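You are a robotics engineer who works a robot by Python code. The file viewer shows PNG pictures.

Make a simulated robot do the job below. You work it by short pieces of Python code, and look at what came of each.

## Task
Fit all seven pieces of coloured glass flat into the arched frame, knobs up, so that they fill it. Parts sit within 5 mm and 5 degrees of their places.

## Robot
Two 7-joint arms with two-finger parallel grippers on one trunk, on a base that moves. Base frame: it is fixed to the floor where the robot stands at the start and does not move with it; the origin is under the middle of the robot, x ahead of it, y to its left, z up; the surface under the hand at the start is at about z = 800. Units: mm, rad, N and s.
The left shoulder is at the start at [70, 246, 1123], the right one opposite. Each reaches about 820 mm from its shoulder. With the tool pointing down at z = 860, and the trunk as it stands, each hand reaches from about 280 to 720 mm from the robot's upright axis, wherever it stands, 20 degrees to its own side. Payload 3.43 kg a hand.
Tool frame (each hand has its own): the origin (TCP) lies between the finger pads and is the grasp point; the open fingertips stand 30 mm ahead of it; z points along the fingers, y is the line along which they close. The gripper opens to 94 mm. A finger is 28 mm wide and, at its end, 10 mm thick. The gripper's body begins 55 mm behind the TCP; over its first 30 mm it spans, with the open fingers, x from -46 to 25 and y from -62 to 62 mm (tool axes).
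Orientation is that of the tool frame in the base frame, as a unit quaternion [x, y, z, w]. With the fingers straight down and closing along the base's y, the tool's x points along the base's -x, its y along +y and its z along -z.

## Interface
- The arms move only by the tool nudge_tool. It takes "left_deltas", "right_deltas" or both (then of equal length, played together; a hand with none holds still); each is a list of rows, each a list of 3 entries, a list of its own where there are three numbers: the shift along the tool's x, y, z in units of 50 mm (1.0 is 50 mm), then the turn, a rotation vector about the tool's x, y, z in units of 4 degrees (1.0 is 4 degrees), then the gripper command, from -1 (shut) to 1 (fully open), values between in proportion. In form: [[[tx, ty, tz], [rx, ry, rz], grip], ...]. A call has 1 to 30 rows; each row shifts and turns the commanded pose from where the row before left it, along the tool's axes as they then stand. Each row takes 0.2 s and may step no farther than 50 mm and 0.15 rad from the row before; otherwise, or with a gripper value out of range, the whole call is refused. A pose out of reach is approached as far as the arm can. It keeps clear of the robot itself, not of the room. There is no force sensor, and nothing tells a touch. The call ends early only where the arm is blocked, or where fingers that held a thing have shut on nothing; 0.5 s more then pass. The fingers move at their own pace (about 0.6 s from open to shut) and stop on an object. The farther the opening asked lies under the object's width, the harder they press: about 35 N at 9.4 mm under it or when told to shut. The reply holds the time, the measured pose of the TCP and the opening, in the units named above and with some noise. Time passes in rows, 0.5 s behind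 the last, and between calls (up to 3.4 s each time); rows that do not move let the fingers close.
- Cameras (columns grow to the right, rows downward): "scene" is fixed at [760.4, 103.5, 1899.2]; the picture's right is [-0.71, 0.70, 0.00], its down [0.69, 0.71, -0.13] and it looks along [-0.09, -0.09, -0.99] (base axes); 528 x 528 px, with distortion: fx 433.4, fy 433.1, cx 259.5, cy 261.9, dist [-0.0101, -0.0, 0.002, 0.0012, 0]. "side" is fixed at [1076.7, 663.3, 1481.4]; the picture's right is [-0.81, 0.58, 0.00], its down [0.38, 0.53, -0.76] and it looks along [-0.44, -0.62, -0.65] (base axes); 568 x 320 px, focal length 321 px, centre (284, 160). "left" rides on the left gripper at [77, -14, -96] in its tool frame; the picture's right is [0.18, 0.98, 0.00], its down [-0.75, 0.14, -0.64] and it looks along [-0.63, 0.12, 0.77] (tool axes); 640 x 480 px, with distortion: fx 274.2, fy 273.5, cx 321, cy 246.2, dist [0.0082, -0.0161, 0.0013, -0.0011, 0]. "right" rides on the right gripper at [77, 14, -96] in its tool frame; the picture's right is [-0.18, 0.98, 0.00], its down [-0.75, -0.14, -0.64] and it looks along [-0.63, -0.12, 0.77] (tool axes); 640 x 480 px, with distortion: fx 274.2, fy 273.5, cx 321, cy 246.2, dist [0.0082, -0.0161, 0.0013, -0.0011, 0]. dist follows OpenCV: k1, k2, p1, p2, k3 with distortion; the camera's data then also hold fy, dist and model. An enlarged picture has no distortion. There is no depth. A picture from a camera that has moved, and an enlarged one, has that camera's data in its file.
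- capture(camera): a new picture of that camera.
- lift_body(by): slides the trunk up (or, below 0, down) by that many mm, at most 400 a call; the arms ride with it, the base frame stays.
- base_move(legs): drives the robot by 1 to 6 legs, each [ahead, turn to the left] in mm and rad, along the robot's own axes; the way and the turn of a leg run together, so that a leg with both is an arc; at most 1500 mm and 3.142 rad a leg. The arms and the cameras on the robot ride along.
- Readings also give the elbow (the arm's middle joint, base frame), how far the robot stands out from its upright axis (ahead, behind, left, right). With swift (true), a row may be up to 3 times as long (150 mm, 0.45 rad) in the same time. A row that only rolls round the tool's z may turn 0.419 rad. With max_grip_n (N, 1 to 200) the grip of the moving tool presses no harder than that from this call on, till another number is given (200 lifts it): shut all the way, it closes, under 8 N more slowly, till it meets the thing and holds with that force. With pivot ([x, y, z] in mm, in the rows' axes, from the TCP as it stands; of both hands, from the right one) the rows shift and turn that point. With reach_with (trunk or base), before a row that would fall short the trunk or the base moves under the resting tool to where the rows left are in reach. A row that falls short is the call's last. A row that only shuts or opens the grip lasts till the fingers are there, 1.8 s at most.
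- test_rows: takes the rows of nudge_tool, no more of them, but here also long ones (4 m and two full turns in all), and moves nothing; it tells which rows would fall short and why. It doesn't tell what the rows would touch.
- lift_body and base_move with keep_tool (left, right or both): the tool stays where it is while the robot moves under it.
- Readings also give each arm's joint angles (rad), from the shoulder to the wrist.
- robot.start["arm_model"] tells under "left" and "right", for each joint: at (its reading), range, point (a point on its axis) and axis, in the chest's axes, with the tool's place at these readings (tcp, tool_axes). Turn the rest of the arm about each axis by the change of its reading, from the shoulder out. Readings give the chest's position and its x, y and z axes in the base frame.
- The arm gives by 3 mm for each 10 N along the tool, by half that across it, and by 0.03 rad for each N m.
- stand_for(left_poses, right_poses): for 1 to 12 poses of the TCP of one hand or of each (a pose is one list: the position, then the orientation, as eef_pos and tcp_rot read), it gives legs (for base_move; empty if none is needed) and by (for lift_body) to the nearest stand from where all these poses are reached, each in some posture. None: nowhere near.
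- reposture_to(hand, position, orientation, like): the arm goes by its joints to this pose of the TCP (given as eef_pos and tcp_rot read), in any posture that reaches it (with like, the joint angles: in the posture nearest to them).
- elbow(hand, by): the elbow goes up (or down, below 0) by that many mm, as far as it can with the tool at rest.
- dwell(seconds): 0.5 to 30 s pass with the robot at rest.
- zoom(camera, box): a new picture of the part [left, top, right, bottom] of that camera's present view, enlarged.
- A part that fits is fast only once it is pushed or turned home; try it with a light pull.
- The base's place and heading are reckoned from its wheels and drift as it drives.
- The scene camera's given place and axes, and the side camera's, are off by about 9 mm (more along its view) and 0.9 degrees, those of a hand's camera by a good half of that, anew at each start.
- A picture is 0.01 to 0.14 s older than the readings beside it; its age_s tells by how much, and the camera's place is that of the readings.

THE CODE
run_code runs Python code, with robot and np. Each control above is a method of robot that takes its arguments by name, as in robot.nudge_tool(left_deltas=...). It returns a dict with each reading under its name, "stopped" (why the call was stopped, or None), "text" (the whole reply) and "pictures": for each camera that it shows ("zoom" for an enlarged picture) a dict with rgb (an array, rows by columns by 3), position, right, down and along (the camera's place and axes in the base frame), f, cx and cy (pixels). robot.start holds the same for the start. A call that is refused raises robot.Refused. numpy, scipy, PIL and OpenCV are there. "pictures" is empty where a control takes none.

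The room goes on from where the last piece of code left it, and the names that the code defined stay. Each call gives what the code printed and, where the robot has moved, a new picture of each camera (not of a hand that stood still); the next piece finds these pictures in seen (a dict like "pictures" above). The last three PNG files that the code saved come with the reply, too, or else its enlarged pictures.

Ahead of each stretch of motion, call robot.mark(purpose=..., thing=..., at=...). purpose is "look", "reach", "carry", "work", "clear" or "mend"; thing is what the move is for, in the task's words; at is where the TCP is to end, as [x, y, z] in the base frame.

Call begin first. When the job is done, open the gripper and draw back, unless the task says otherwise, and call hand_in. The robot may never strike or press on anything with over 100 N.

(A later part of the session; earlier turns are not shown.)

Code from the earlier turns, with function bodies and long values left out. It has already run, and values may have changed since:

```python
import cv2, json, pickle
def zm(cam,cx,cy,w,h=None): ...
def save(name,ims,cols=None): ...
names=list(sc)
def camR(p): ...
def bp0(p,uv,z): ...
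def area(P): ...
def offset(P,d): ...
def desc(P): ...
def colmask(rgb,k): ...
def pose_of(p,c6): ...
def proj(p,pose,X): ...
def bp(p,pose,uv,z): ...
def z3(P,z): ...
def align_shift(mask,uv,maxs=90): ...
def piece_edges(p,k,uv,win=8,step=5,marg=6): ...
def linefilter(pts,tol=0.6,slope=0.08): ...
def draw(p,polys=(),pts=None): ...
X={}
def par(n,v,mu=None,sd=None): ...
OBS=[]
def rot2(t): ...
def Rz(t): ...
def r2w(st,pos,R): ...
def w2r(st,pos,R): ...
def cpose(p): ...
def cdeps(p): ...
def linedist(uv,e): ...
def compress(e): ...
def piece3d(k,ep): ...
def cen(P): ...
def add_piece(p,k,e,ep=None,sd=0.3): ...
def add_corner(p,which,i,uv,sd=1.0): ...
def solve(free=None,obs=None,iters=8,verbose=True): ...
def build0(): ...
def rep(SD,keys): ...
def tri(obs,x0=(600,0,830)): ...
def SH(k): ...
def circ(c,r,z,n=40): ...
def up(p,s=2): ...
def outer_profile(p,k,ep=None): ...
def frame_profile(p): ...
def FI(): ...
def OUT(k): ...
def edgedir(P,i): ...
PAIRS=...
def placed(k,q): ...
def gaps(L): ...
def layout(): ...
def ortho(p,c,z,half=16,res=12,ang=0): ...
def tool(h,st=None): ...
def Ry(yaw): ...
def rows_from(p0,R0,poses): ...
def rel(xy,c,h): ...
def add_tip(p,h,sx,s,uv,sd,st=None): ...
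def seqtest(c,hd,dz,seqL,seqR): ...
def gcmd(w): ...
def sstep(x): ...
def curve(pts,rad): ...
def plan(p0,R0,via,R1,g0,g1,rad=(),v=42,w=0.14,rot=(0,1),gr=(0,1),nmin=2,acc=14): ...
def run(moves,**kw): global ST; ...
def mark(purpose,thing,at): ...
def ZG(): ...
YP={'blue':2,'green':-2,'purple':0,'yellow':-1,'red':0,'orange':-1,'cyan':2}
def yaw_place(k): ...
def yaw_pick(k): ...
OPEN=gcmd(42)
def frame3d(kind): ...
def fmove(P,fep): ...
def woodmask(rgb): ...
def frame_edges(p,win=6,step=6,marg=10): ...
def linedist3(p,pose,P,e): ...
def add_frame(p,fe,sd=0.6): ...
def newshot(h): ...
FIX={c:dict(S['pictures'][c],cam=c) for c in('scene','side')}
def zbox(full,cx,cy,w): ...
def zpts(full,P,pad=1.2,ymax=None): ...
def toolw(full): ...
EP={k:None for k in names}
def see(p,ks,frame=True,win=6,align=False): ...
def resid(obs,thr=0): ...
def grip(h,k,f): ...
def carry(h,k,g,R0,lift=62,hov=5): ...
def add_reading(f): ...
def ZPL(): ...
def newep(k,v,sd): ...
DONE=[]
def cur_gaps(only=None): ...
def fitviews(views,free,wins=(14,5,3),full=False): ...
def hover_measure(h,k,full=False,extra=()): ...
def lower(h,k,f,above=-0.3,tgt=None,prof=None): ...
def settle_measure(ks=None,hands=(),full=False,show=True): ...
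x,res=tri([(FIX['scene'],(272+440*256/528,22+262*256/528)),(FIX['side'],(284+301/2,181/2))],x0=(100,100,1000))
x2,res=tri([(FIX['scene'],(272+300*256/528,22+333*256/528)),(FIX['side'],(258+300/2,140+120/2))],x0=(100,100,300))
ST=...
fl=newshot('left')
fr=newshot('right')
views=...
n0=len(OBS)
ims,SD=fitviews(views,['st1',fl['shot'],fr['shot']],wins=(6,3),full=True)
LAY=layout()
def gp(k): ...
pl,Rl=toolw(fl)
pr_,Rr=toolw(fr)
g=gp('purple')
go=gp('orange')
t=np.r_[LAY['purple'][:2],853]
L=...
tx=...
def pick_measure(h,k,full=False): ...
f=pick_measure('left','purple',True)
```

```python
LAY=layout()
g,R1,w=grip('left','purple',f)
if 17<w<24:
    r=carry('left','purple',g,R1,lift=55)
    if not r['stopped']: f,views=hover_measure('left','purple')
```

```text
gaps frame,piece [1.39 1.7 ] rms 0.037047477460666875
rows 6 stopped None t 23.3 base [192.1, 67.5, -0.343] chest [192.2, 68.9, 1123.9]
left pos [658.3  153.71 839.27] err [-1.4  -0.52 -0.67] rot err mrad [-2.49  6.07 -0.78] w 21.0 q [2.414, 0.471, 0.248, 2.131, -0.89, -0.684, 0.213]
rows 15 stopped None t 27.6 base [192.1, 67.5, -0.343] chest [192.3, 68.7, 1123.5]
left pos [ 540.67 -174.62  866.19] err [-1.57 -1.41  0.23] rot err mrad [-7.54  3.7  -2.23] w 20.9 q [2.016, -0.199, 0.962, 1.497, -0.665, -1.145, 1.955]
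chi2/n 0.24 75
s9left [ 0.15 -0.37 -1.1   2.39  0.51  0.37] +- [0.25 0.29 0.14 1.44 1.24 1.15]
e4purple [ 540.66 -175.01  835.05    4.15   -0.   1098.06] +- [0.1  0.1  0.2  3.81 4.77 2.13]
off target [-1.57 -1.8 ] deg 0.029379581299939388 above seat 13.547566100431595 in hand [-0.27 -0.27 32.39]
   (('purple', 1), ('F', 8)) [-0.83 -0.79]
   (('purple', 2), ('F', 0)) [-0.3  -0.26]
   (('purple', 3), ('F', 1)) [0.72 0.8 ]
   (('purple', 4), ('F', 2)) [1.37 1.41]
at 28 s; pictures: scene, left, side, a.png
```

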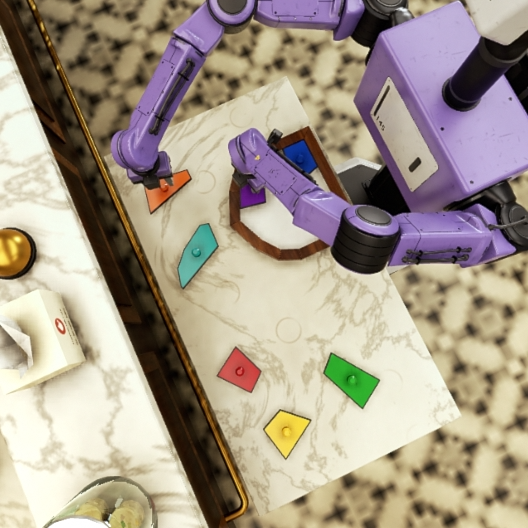

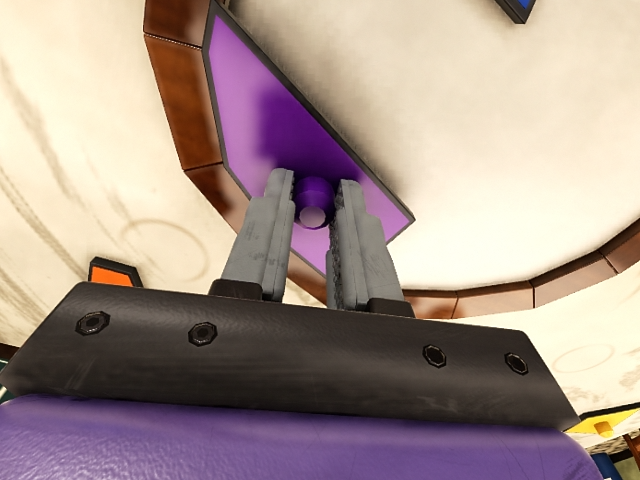

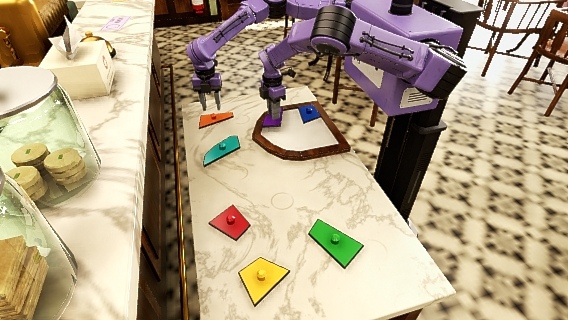

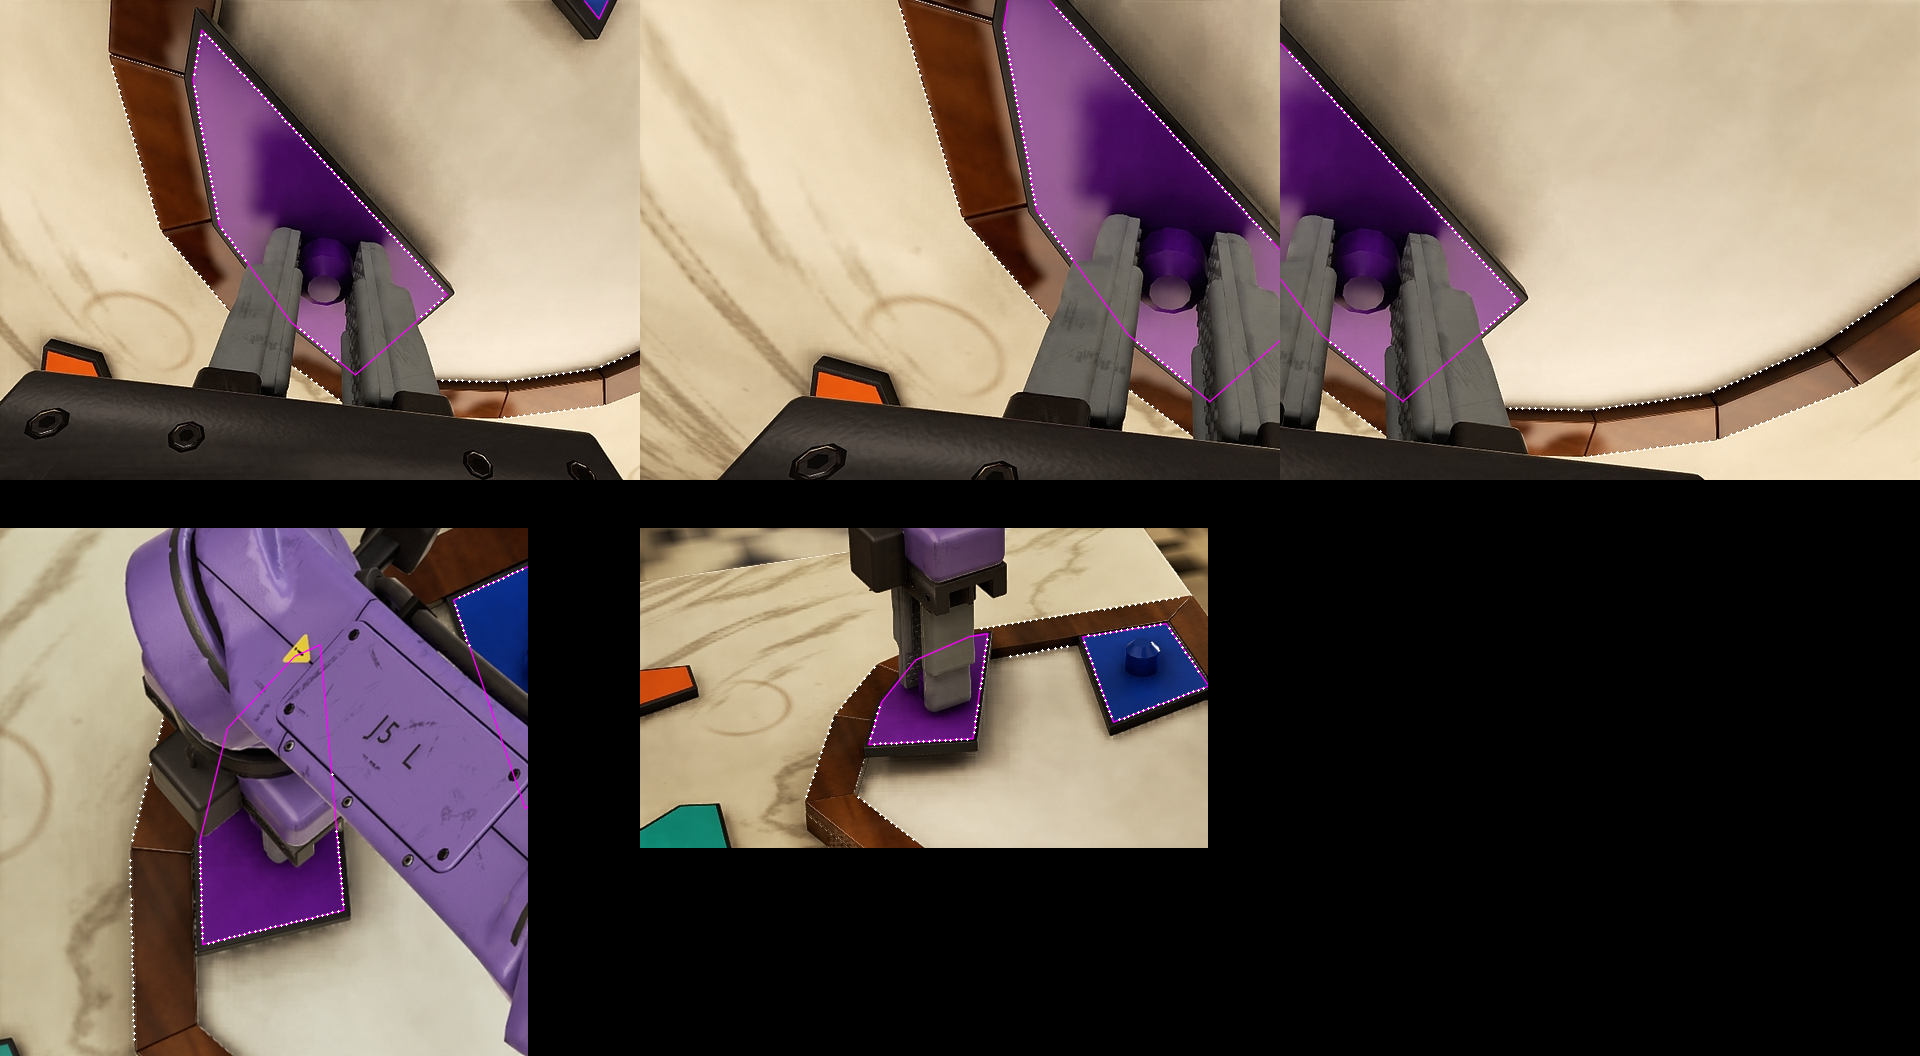

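```python
def mingap(k):
    L={q:(X[EP[q]][[0,1,5]] if EP[q] else LAY[q]) for q in names};m=9
    for pr,g_ in zip(PAIRS,gaps(L)):
        ks=(pr[0][0],pr[1][0])
        if k in ks and all(q=='F' or EP[q] for q in ks): m=min(m,g_.min())
    return m
P1=[(.6,.4),(1,1)];P2=[(1,.12),(1,.45),(1,.8),(1,1)]
def insert(h,k,f,tgt=None):
    lower(h,k,f,above=X['rim'][0]+2.2,prof=P1,tgt=tgt)
    f,views=hover_measure(h,k)
    if mingap(k)>0.3:
        lower(h,k,f,above=0.,prof=P2,tgt=tgt);f,views=hover_measure(h,k)
    else: print('NOT lowered')
    return f
f=insert('left','purple',f)
```

```text
move [1.57 1.8 ] -3.9774066523708598 -0.029379581299939388
rows 2 stopped None t 28.4 base [192.1, 67.5, -0.343] chest [192.4, 68.7, 1123.5]
left pos [ 543.17 -171.12  862.9 ] err [ 1.    1.59 -0.57] rot err mrad [-0.78 -2.12 -0.6 ] w 20.9 q [2.012, -0.194, 0.955, 1.506, -0.674, -1.134, 1.95]
chi2/n 0.25 73
s10left [-1.02 -0.37 -0.6   2.39 -1.09  0.1 ] +- [0.25 0.29 0.14 1.45 1.26 1.15]
e5purple [ 543.01 -172.11  830.91    2.45    1.61 1095.92] +- [0.11 0.11 0.2  3.81 4.77 2.13]
off target [0.78 1.1 ] deg -0.0934052768962512 above seat 9.404920629548542 in hand [-0.29 -0.25 32.4 ]
   (('purple', 1), ('F', 8)) [2.78 2.78]
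   (('purple', 2), ('F', 0)) [2.53 2.48]
   (('purple', 3), ('F', 1)) [1.93 1.9 ]
   (('purple', 4), ('F', 2)) [1.53 1.46]
move [-0.78 -1.1 ] -9.404920629548542 0.0934052768962512
rows 4 stopped None t 29.5 base [192.1, 67.5, -0.343] chest [192.2, 68.8, 1123.5]
left pos [ 540.98 -173.91  853.6 ] err [-1.16 -1.19 -0.31] rot err mrad [-0.83 -3.65 -1.43] w 20.9 q [1.998, -0.209, 0.939, 1.496, -0.684, -1.115, 1.95]
chi2/n 0.34 71
('left', 's11left', 'F', 'ib') [-3.3 -0.3 -0.8 -0.8 -0.6 -0.7 -0.6 -0.6]
s11left [ 0.63 -1.38 -0.32  2.07  0.8   1.2 ] +- [0.25 0.29 0.14 1.52 1.29 1.16]
e6purple [ 541.47 -173.35  822.25    0.46    0.61 1096.68] +- [0.1  0.11 0.2  3.81 4.77 2.12]
off target [-0.77 -0.14] deg -0.04956121313338784 above seat 0.7479446023328364 in hand [-0.31 -0.22 32.37]
   (('purple', 1), ('F', 8)) [1.07 1.08]
   (('purple', 2), ('F', 0)) [1.37 1.35]
   (('purple', 3), ('F', 1)) [1.71 1.72]
   (('purple', 4), ('F', 2)) [1.86 1.83]
at 30 s; pictures: scene, left, side, a.png
```

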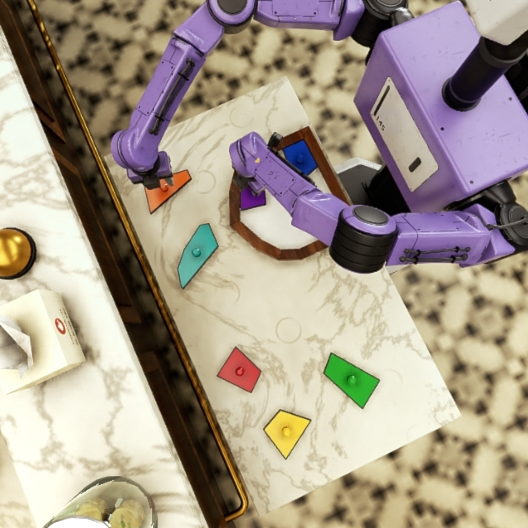

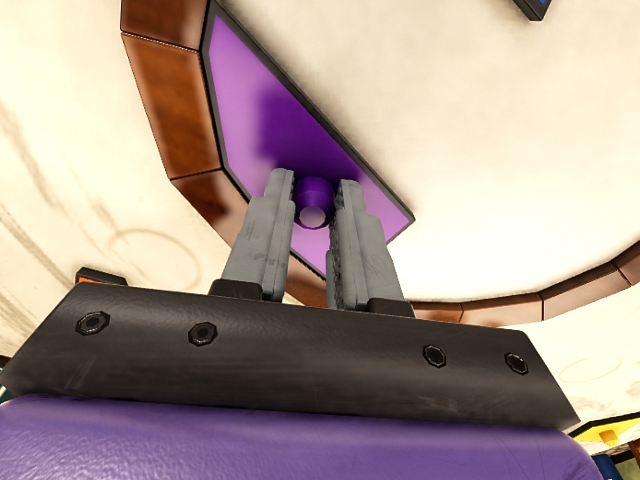

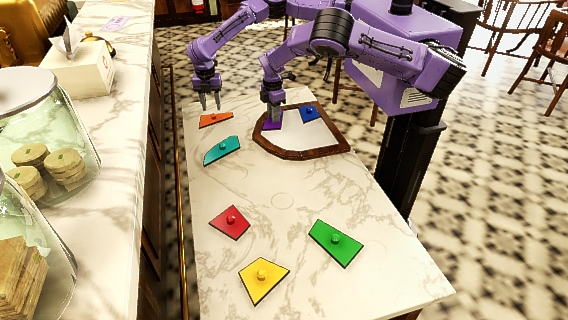

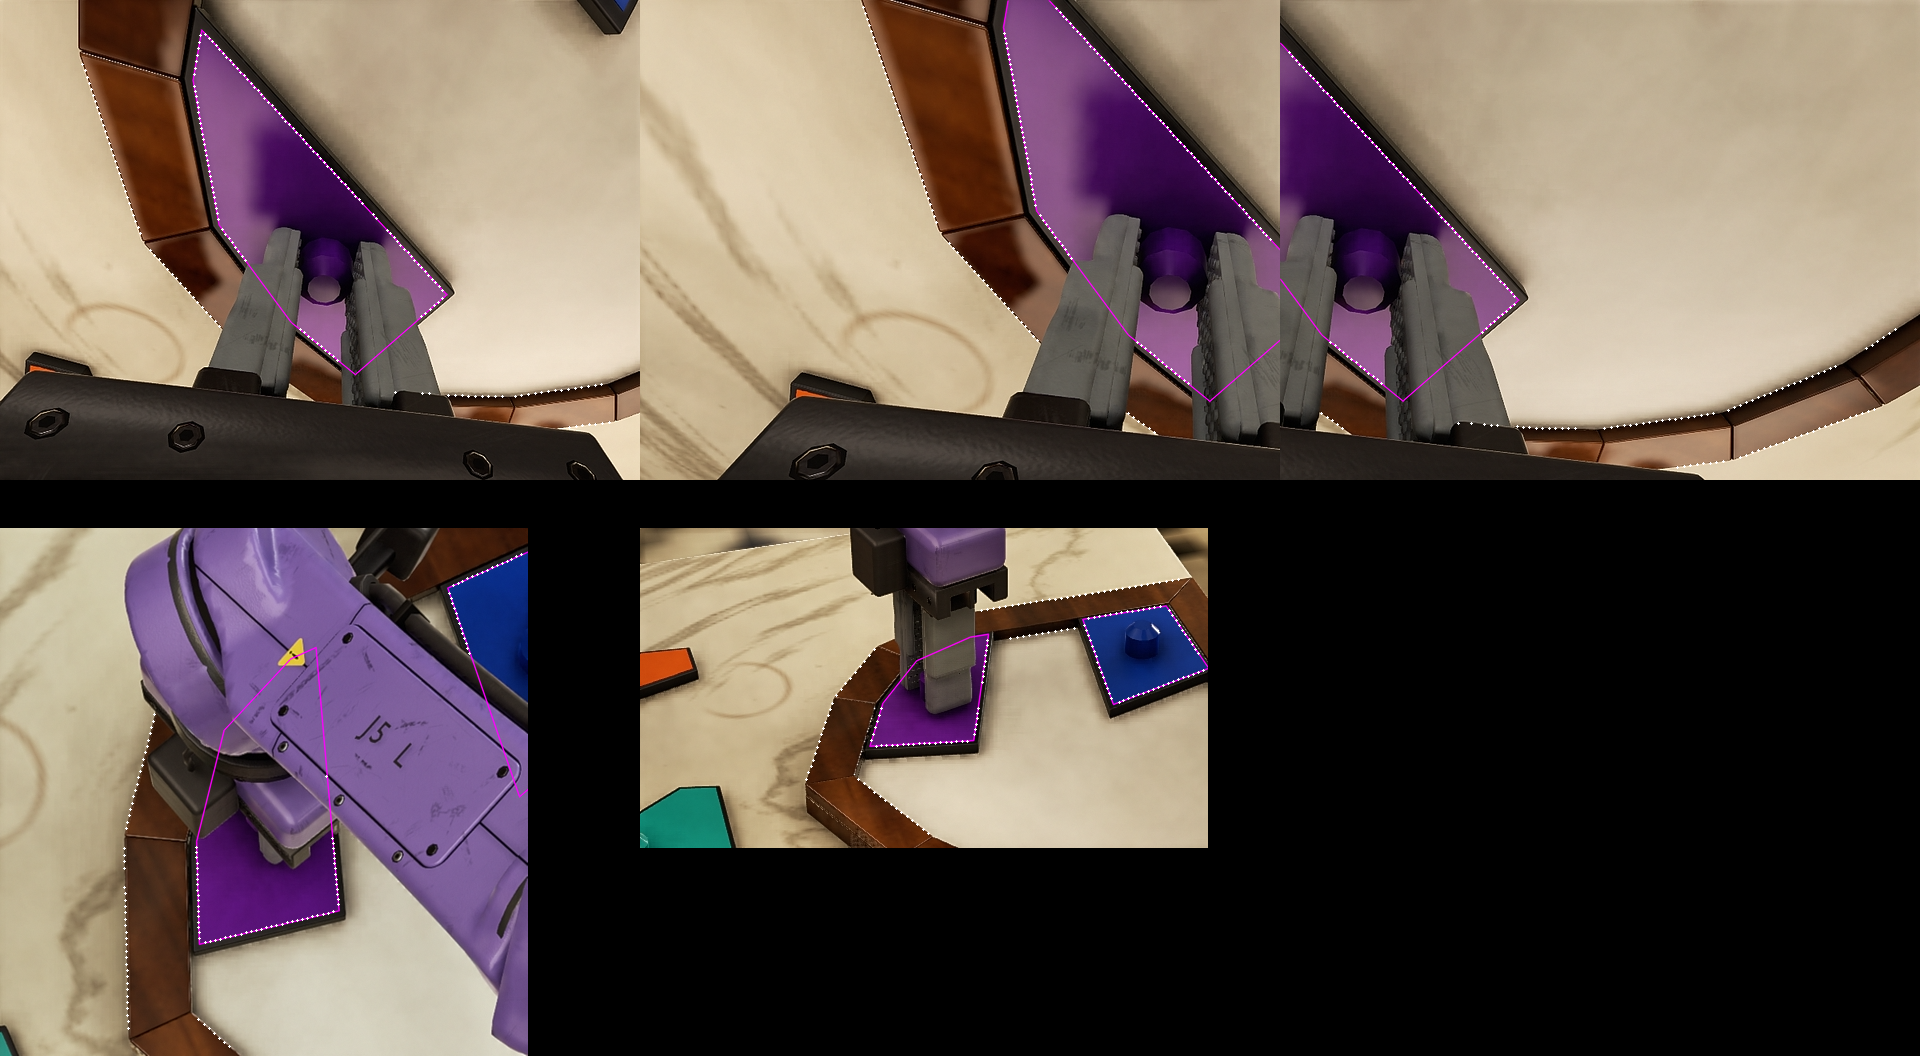

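```python
def release_go(h,k,f,nxt,shift=(0,0),dth=0):
    p0,R0=toolw(f);p1=p0+np.r_[shift,0];R1=Rz(dth)@R0
    ps=([(p1,R1,-1),(p1,R1,-1)] if np.any(shift) or dth else [])+[(p1,R1,OPEN)]
    mark('clear',k+' piece of glass',p1)
    r=run({h:(p0,R0,ps)});DONE.append(k)
    if r[h+'_width']<35: print('not open');return r
    g=gp(nxt);zc=p1[2]+55
    via=[np.r_[p1[:2],zc],np.r_[g[:2],zc],g+[0,0,28]];L=np.linalg.norm(g[:2]-p1[:2])+55+40
    ps=plan(p1,R1,via,Ry(yaw_pick(nxt)),OPEN,OPEN,rad=[(30,60),(32,80)],rot=(35/L,1-15/L),acc=12,v=42)
    mark('reach',nxt+' piece of glass',g)
    return run({h:(p1,R1,ps)})
r=release_go('left','purple',f,'green',shift=(0.7,-0.15))
settle_measure();f=pick_measure('left','green',True)
```

```text
rows 3 stopped None t 30.4 base [192.1, 67.5, -0.343] chest [192.2, 68.7, 1123.5]
left pos [ 543.08 -172.41  854.  ] err [ 1.11  0.62 -0.62] rot err mrad [-0.73 -3.2   1.04] w 41.8 q [1.997, -0.209, 0.937, 1.491, -0.682, -1.119, 1.946]
rows 19 stopped None t 34.7 base [192.1, 67.5, -0.343] chest [192.3, 69.0, 1123.5]
left pos [706.22 346.77 869.36] err [ 1.14 -0.03  1.42] rot err mrad [ 3.53 -5.22  3.06] w 41.8 q [2.576, 1.742, 0.452, 2.047, -1.169, -1.857, 0.963]
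chi2/n 0.05 52
blue off [-0.68 -0.03] deg -0.08 dz 0.60 tilt mrad [-1.43  0.87] sd [0.11 0.09 0.2 ]
purple off [ 0.3  -0.09] deg 0.04 dz 0.57 tilt mrad [-1.85 -0.58] sd [0.09 0.09 0.21]
   (('purple', 1), ('F', 8)) [1.38 1.42]
   (('purple', 2), ('F', 0)) [1.26 1.3 ]
   (('purple', 3), ('F', 1)) [1.12 1.22]
   (('purple', 4), ('F', 2)) [1.12 1.17]
   (('blue', 0), ('F', 7)) [0.84 0.75]
   (('blue', 1), ('F', 8)) [1.16 1.09]
chi2/n 0.24 11
chi2/n 0.16 1158
s12left [-0.18 -0.99  1.12  1.25 -0.05 -0.11] +- [0.4  0.41 0.36 1.8  1.68 1.39]
tool-knob [ 0.13  0.24 30.03]
at 35 s; pictures: scene, left, side, b.png, c.png
```

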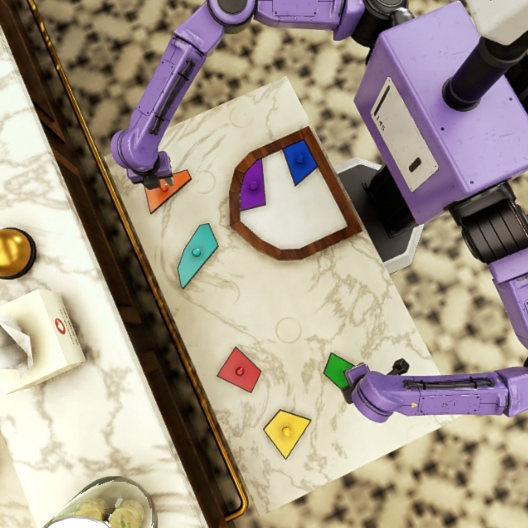

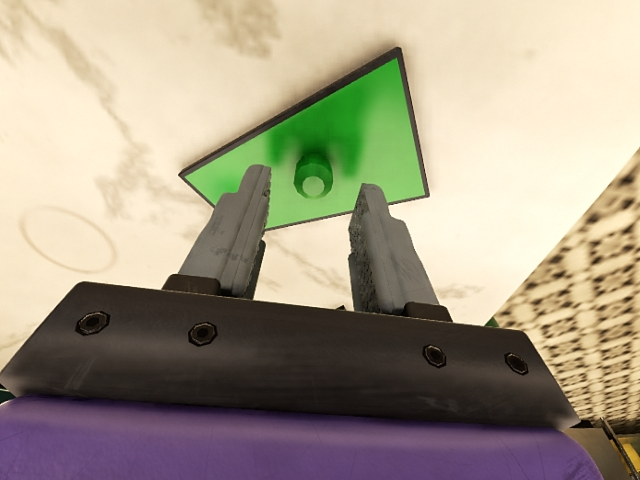

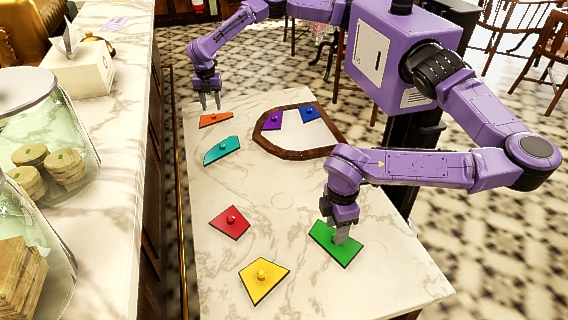

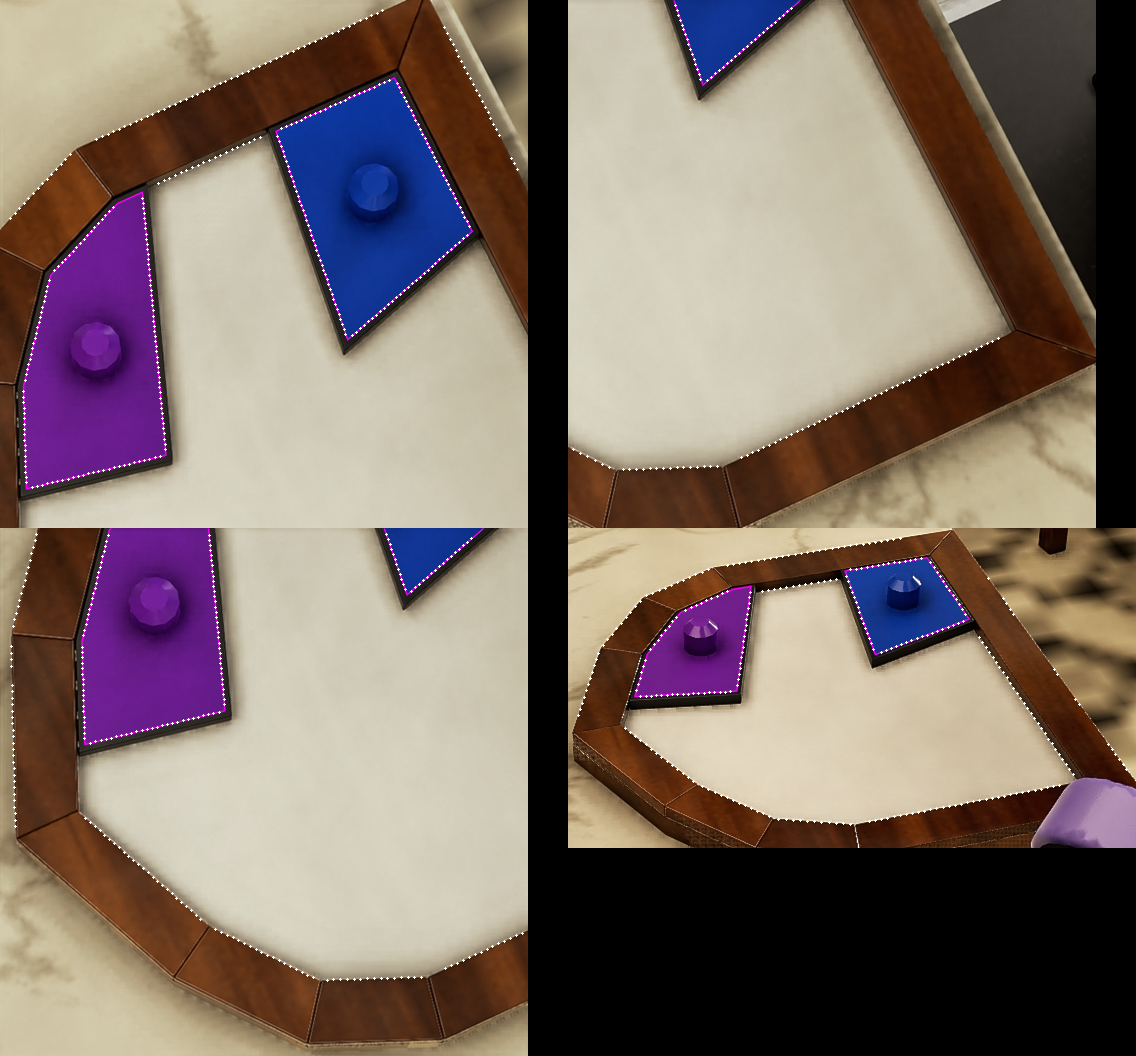

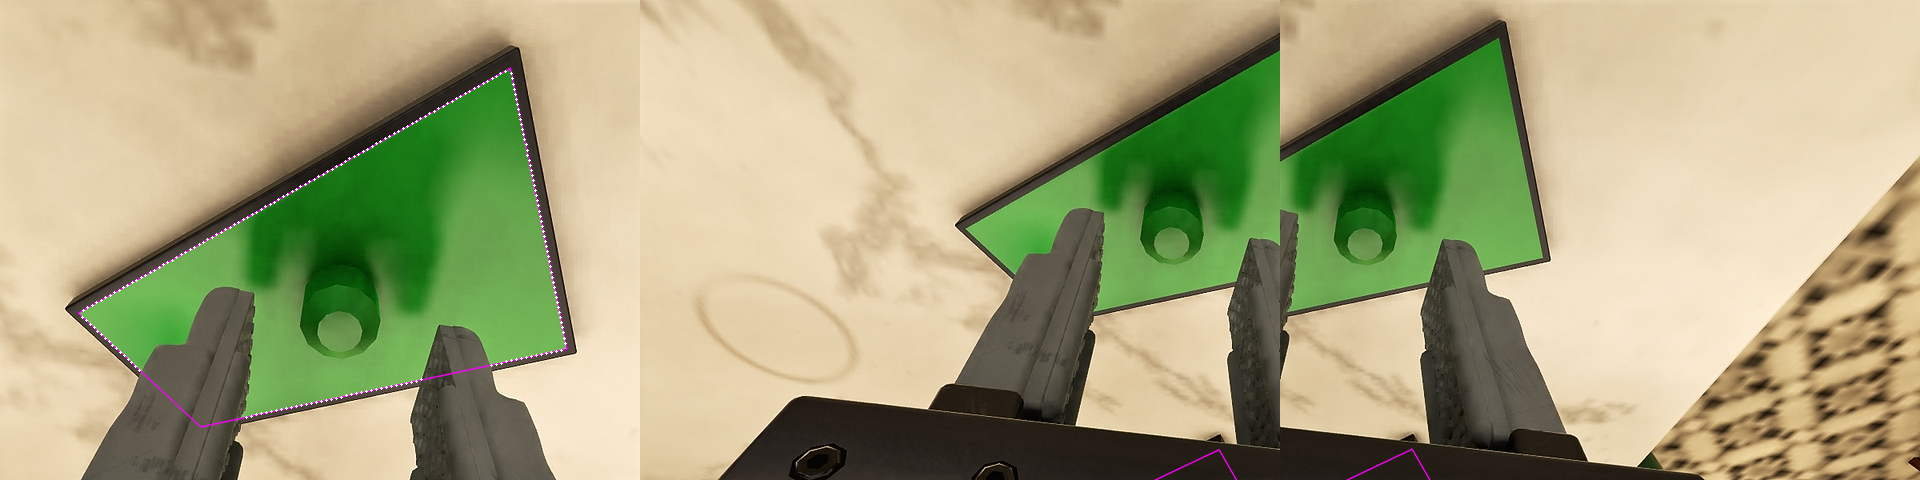

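```python
TH=8.0;LAY=layout()
def pretest(h,k,f):
    p0,R0=toolw(f);g=gp(k);t=np.r_[LAY[k][:2],853];a=Ry(yaw_pick(k));b=Ry(yaw_place(k))
    tx=robot.test_rows(**{h+'_deltas':rows_from(p0,R0,[(g,a,OPEN),(g+[0,0,62],a,OPEN),(t+[0,0,48],b,OPEN),(t,b,OPEN)])})['text'];print(tx);return tx.startswith('every')
def fetch(h,k,f):
    if not pretest(h,k,f): return f
    g,R1,w=grip(h,k,f)
    if 17<w<24:
        r=carry(h,k,g,R1,lift=64,hov=4)
        if not r['stopped']: f,views=hover_measure(h,k)
    return f
f=fetch('left','green',f)
```

```text
gaps frame,piece [1.44 1.72] rms 0.042163010572218676
every row is in reach
rows 6 stopped None t 36.4 base [192.1, 67.5, -0.343] chest [192.2, 69.0, 1123.5]
left pos [706.11 346.5  838.52] err [ 1.11 -0.29 -1.46] rot err mrad [ 1.   -4.36 -3.15] w 21.3 q [2.566, 1.707, 0.361, 2.019, -1.251, -1.71, 0.895]
rows 20 stopped None t 41.0 base [192.1, 67.5, -0.343] chest [192.3, 68.7, 1124.1]
left pos [ 476.74 -146.13  864.83] err [-2.94 -0.17 -0.7 ] rot err mrad [-0.89  2.69 -6.18] w 21.3 q [1.953, -0.113, 1.101, 1.735, -0.892, -1.211, 1.213]
chi2/n 0.17 75
s13left [ 0.61  0.05 -0.22 -0.16 -0.56 -1.02] +- [0.16 0.19 0.06 0.99 0.75 0.46]
e9green [ 477.85 -145.25  833.27   -0.79    3.49 -750.47] +- [0.08 0.06 0.1  2.41 2.17 1.14]
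off target [-1.82  0.71] deg -0.14057058461054847 above seat 11.526488449020007 in hand [ 0.23 -0.38 31.61]
   (('purple', 0), ('green', 0)) [3.65 4.07]
   (('green', 3), ('F', 8)) [1.57 1.46]
   (('blue', 2), ('green', 2)) [0.29 0.44]
at 41 s; pictures: scene, left, side, a.png
```

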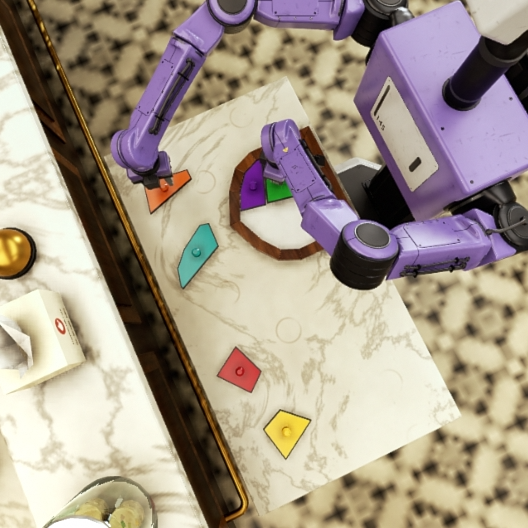

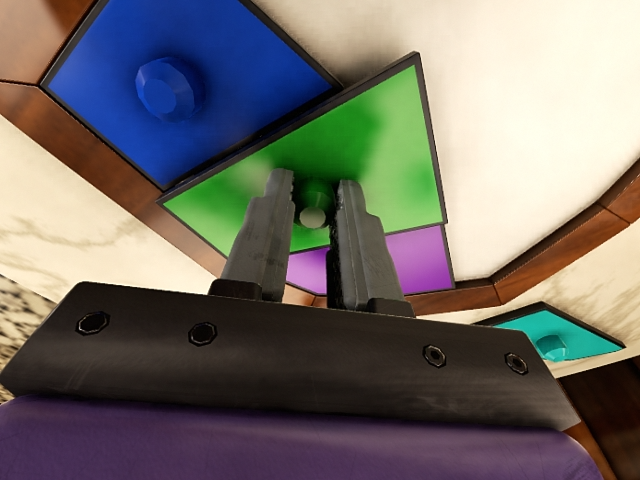

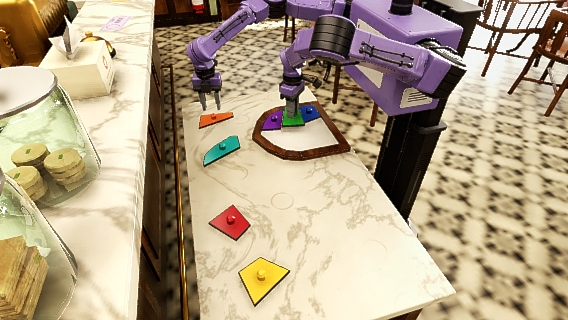

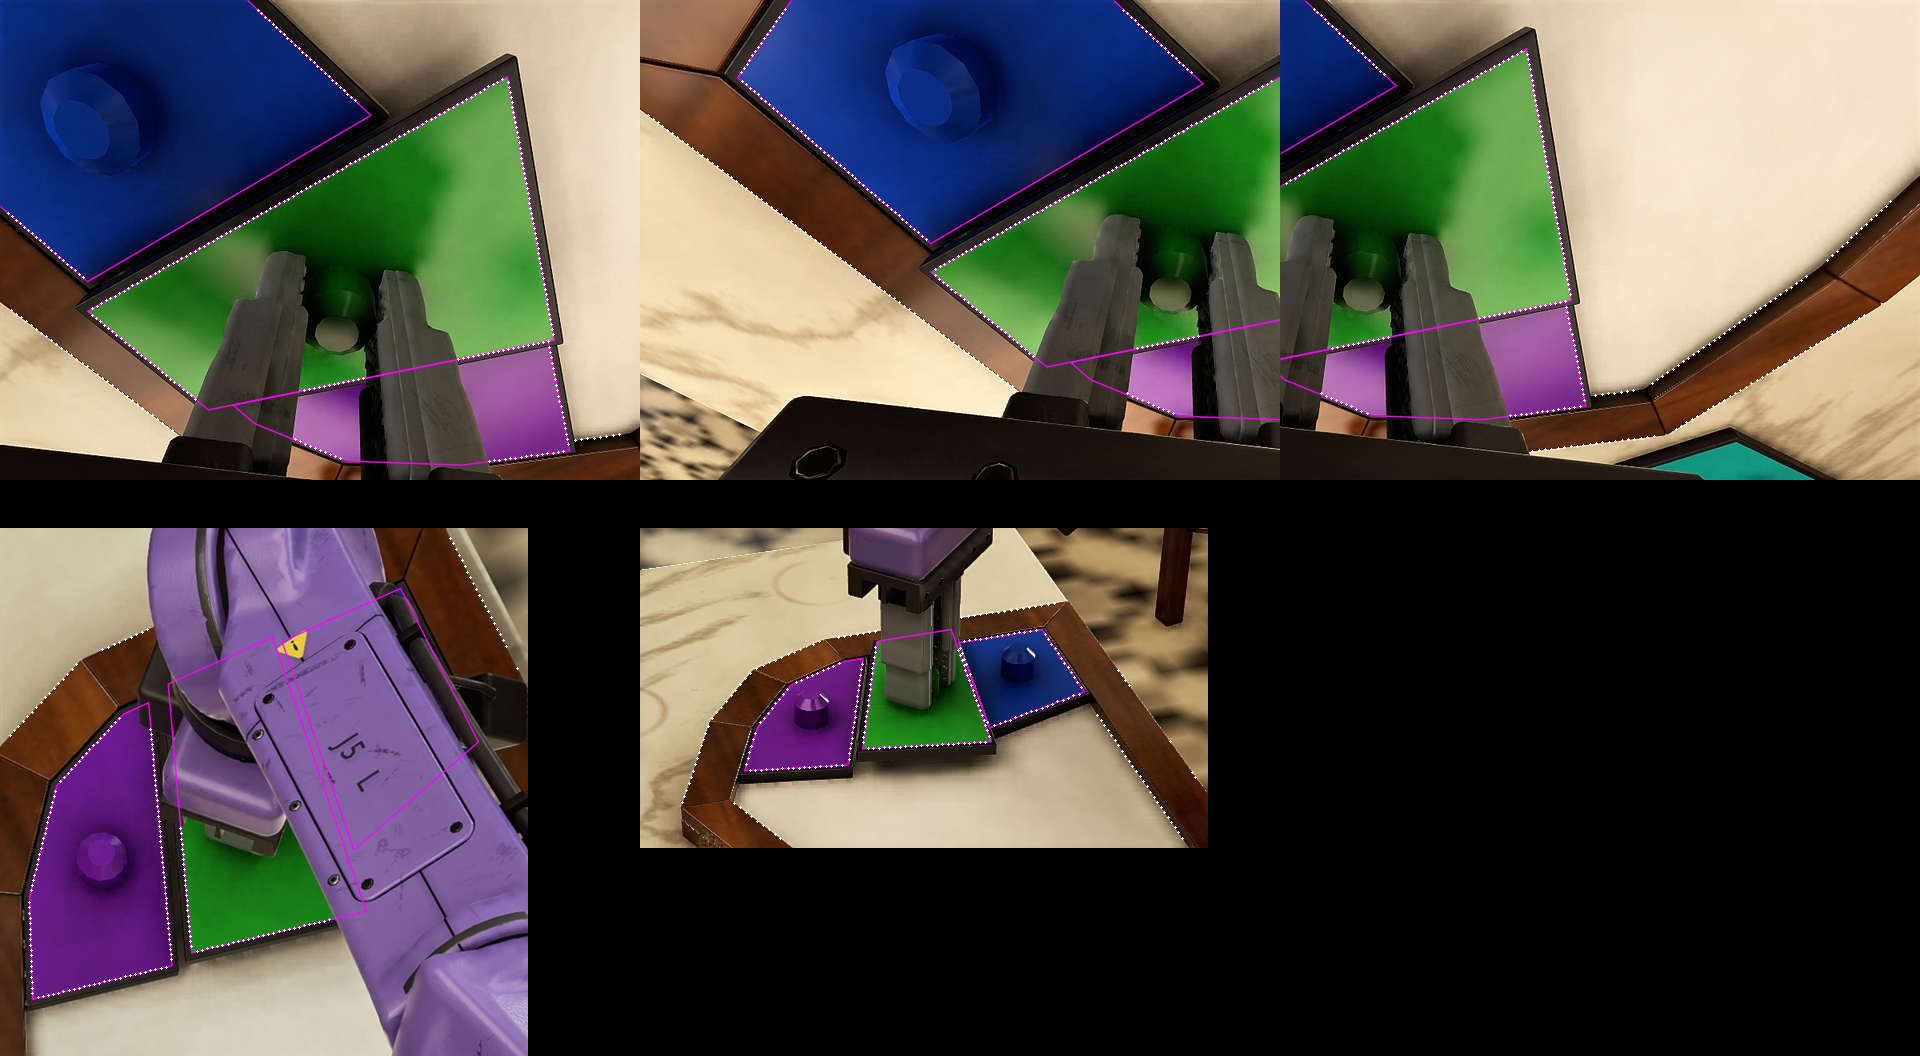

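```python
def insert(h,k,f,tgt=None,g1=.75,g2=.5,need=.5):
    tgt=LAY[k] if tgt is None else tgt
    def aim(gn):
        d=X[EP[k]][[0,1,5]];return d+(tgt-d)*gn
    lower(h,k,f,above=9.3,prof=P1,tgt=aim(g1))
    f,views=hover_measure(h,k)
    if mingap(k)>need:
        lower(h,k,f,above=-.2,prof=P2,tgt=aim(g2));f,views=hover_measure(h,k)
    else: print('NOT lowered')
    return f
f=insert('left','green',f,LAY['green']+[0,-.2,0])
```

```text
move [ 1.37 -0.68] -2.226488449020053 0.10542793845790817
rows 2 stopped None t 41.7 base [192.1, 67.5, -0.343] chest [192.4, 68.7, 1124.1]
left pos [ 479.34 -145.23  862.63] err [-0.39  0.7  -0.03] rot err mrad [ 0.19  0.59 -3.32] w 21.3 q [1.948, -0.115, 1.098, 1.73, -0.894, -1.21, 1.21]
chi2/n 0.12 81
s14left [ 0.88 -0.13  0.64  0.97 -0.99 -1.55] +- [0.11 0.15 0.05 0.88 0.58 0.44]
e10green [ 479.05 -145.55  831.46    0.86    4.71 -751.02] +- [0.06 0.05 0.09 2.29 2.04 1.12]
off target [-0.63  0.4 ] deg -0.17246778635320736 above seat 9.714858201045331 in hand [ 0.24 -0.4  31.56]
   (('purple', 0), ('green', 0)) [2.5  2.99]
   (('green', 3), ('F', 8)) [1.69 1.55]
   (('blue', 2), ('green', 2)) [1.46 1.66]
move [ 0.32 -0.3 ] -9.914858201045377 0.08623389317660687
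rows 4 stopped None t 42.8 base [192.1, 67.5, -0.343] chest [192.2, 68.9, 1124.2]
left pos [ 479.54 -146.73  854.73] err [-0.38 -0.85  1.63] rot err mrad [-1.64 -1.9  -2.24] w 21.3 q [1.936, -0.129, 1.08, 1.723, -0.913, -1.189, 1.21]
chi2/n 0.17 85
s15left [ 1.77  0.4   0.34  1.78 -0.37 -2.57] +- [0.1  0.14 0.05 0.89 0.55 0.43]
e11green [ 479.09 -145.59  822.01    1.48    2.84 -750.39] +- [0.05 0.05 0.09 2.3  2.03 1.12]
off target [-0.58  0.36] deg -0.13594451350233736 above seat 0.2634480027591053 in hand [ 0.23 -0.4  31.54]
   (('purple', 0), ('green', 0)) [2.48 2.88]
   (('green', 3), ('F', 8)) [1.64 1.53]
   (('blue', 2), ('green', 2)) [1.57 1.7 ]
at 43 s; pictures: scene, left, side, a.png
```

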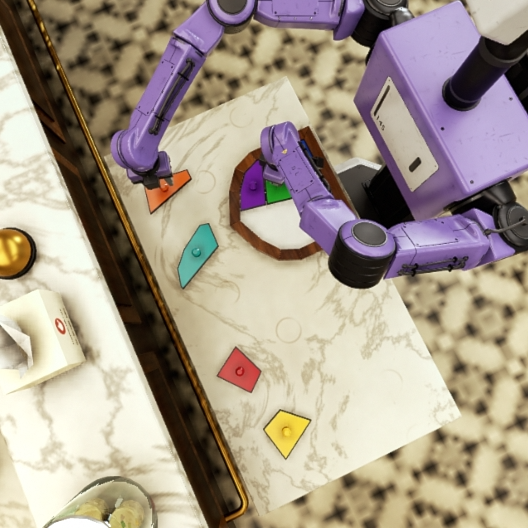

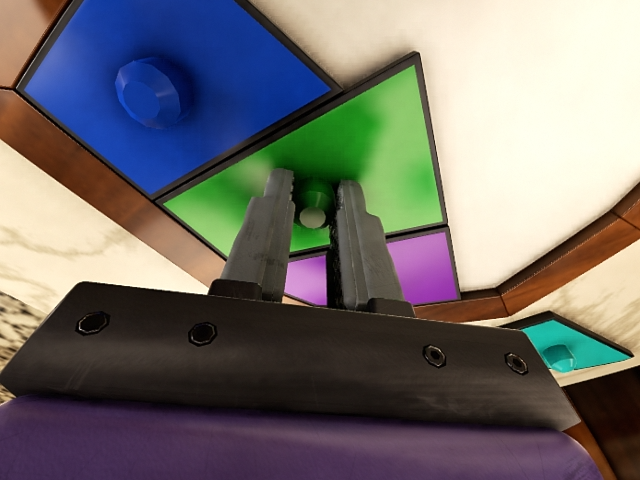

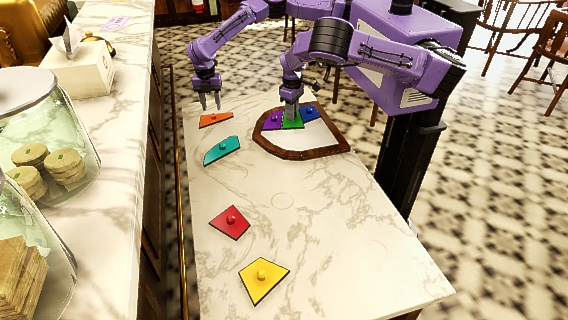

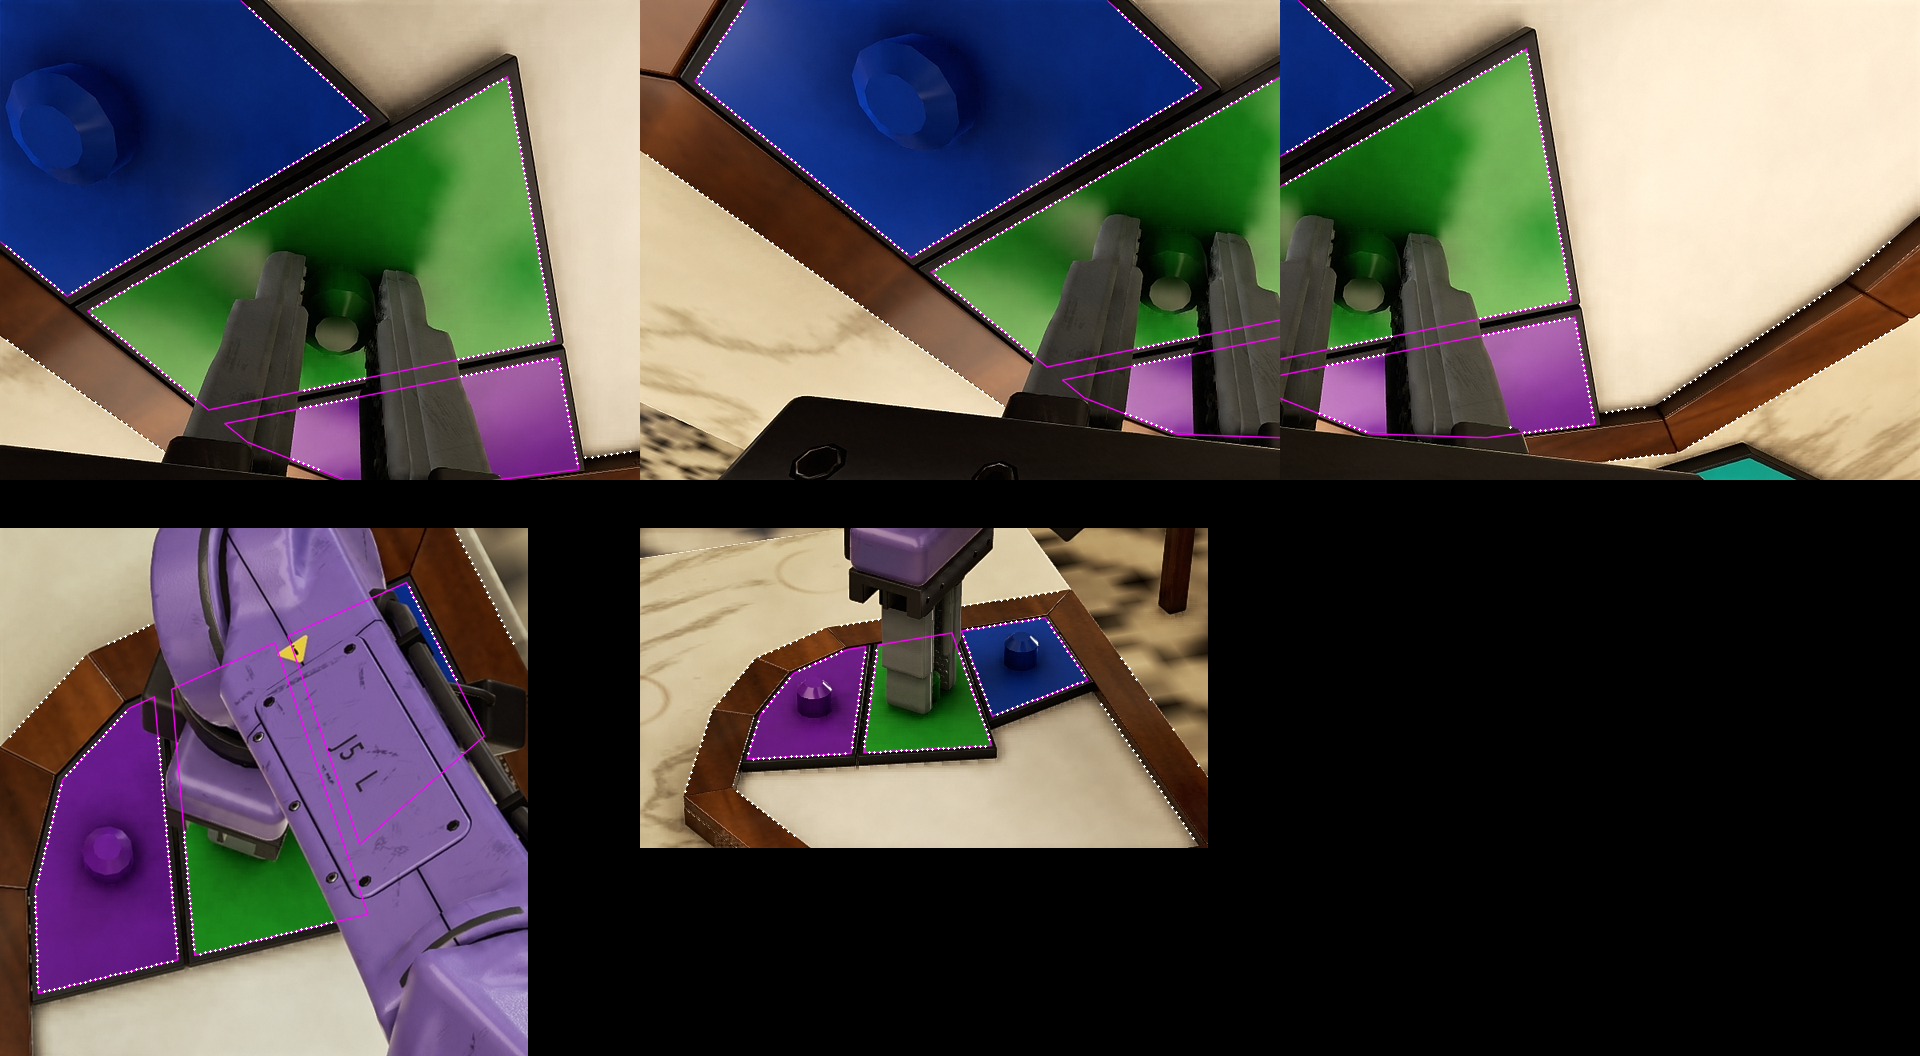

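```python
YP['yellow']=0
if pretest('left','yellow',f):
    r=release_go('left','green',f,'yellow',shift=(0.5,-0.6))
    settle_measure();f=pick_measure('left','yellow')
```

```text
every row is in reach
rows 3 stopped None t 43.7 base [192.1, 67.5, -0.343] chest [192.3, 68.7, 1124.1]
left pos [ 480.34 -147.33  851.83] err [ 0.24 -1.12 -1.73] rot err mrad [ 0.62 -4.35  0.63] w 42.2 q [1.932, -0.131, 1.077, 1.716, -0.913, -1.19, 1.206]
rows 21 stopped None t 48.5 base [192.1, 67.5, -0.343] chest [192.4, 69.0, 1123.7]
left pos [902.39 324.66 868.44] err [-3.12  1.2   0.46] rot err mrad [1.85 3.35 1.28] w 42.2 q [1.796, 0.915, 0.942, 1.047, -0.777, -1.503, -0.295]
chi2/n 0.05 78
blue off [-0.71 -0.04] deg -0.07 dz 0.27 tilt mrad [-1.15  0.34] sd [0.11 0.09 0.2 ]
purple off [ 0.28 -0.01] deg 0.05 dz 0.32 tilt mrad [-1.51 -0.12] sd [0.09 0.09 0.21]
green off [ 0.1 -0.1] deg -0.04 dz 0.18 tilt mrad [-0.83 -1.33] sd [0.09 0.08 0.2 ]
   (('purple', 1), ('F', 8)) [1.5  1.52]
   (('purple', 2), ('F', 0)) [1.34 1.43]
   (('purple', 3), ('F', 1)) [1.22 1.38]
   (('purple', 4), ('F', 2)) [1.27 1.28]
   (('purple', 0), ('green', 0)) [1.77 1.96]
   (('green', 3), ('F', 8)) [1.34 1.33]
   (('blue', 0), ('F', 7)) [0.85 0.76]
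   (('blue', 1), ('F', 8)) [1.17 1.11]
   (('blue', 2), ('green', 2)) [2.5  2.46]
chi2/n 0.36 11
s16left [ 1.43 -0.49  0.35  0.23  1.88  1.06] +- [0.3  0.29 0.17 1.63 1.6  1.4 ]
tool-knob [-1.92  2.55 28.67]
at 49 s; pictures: scene, left, side, b.png, c.png
```

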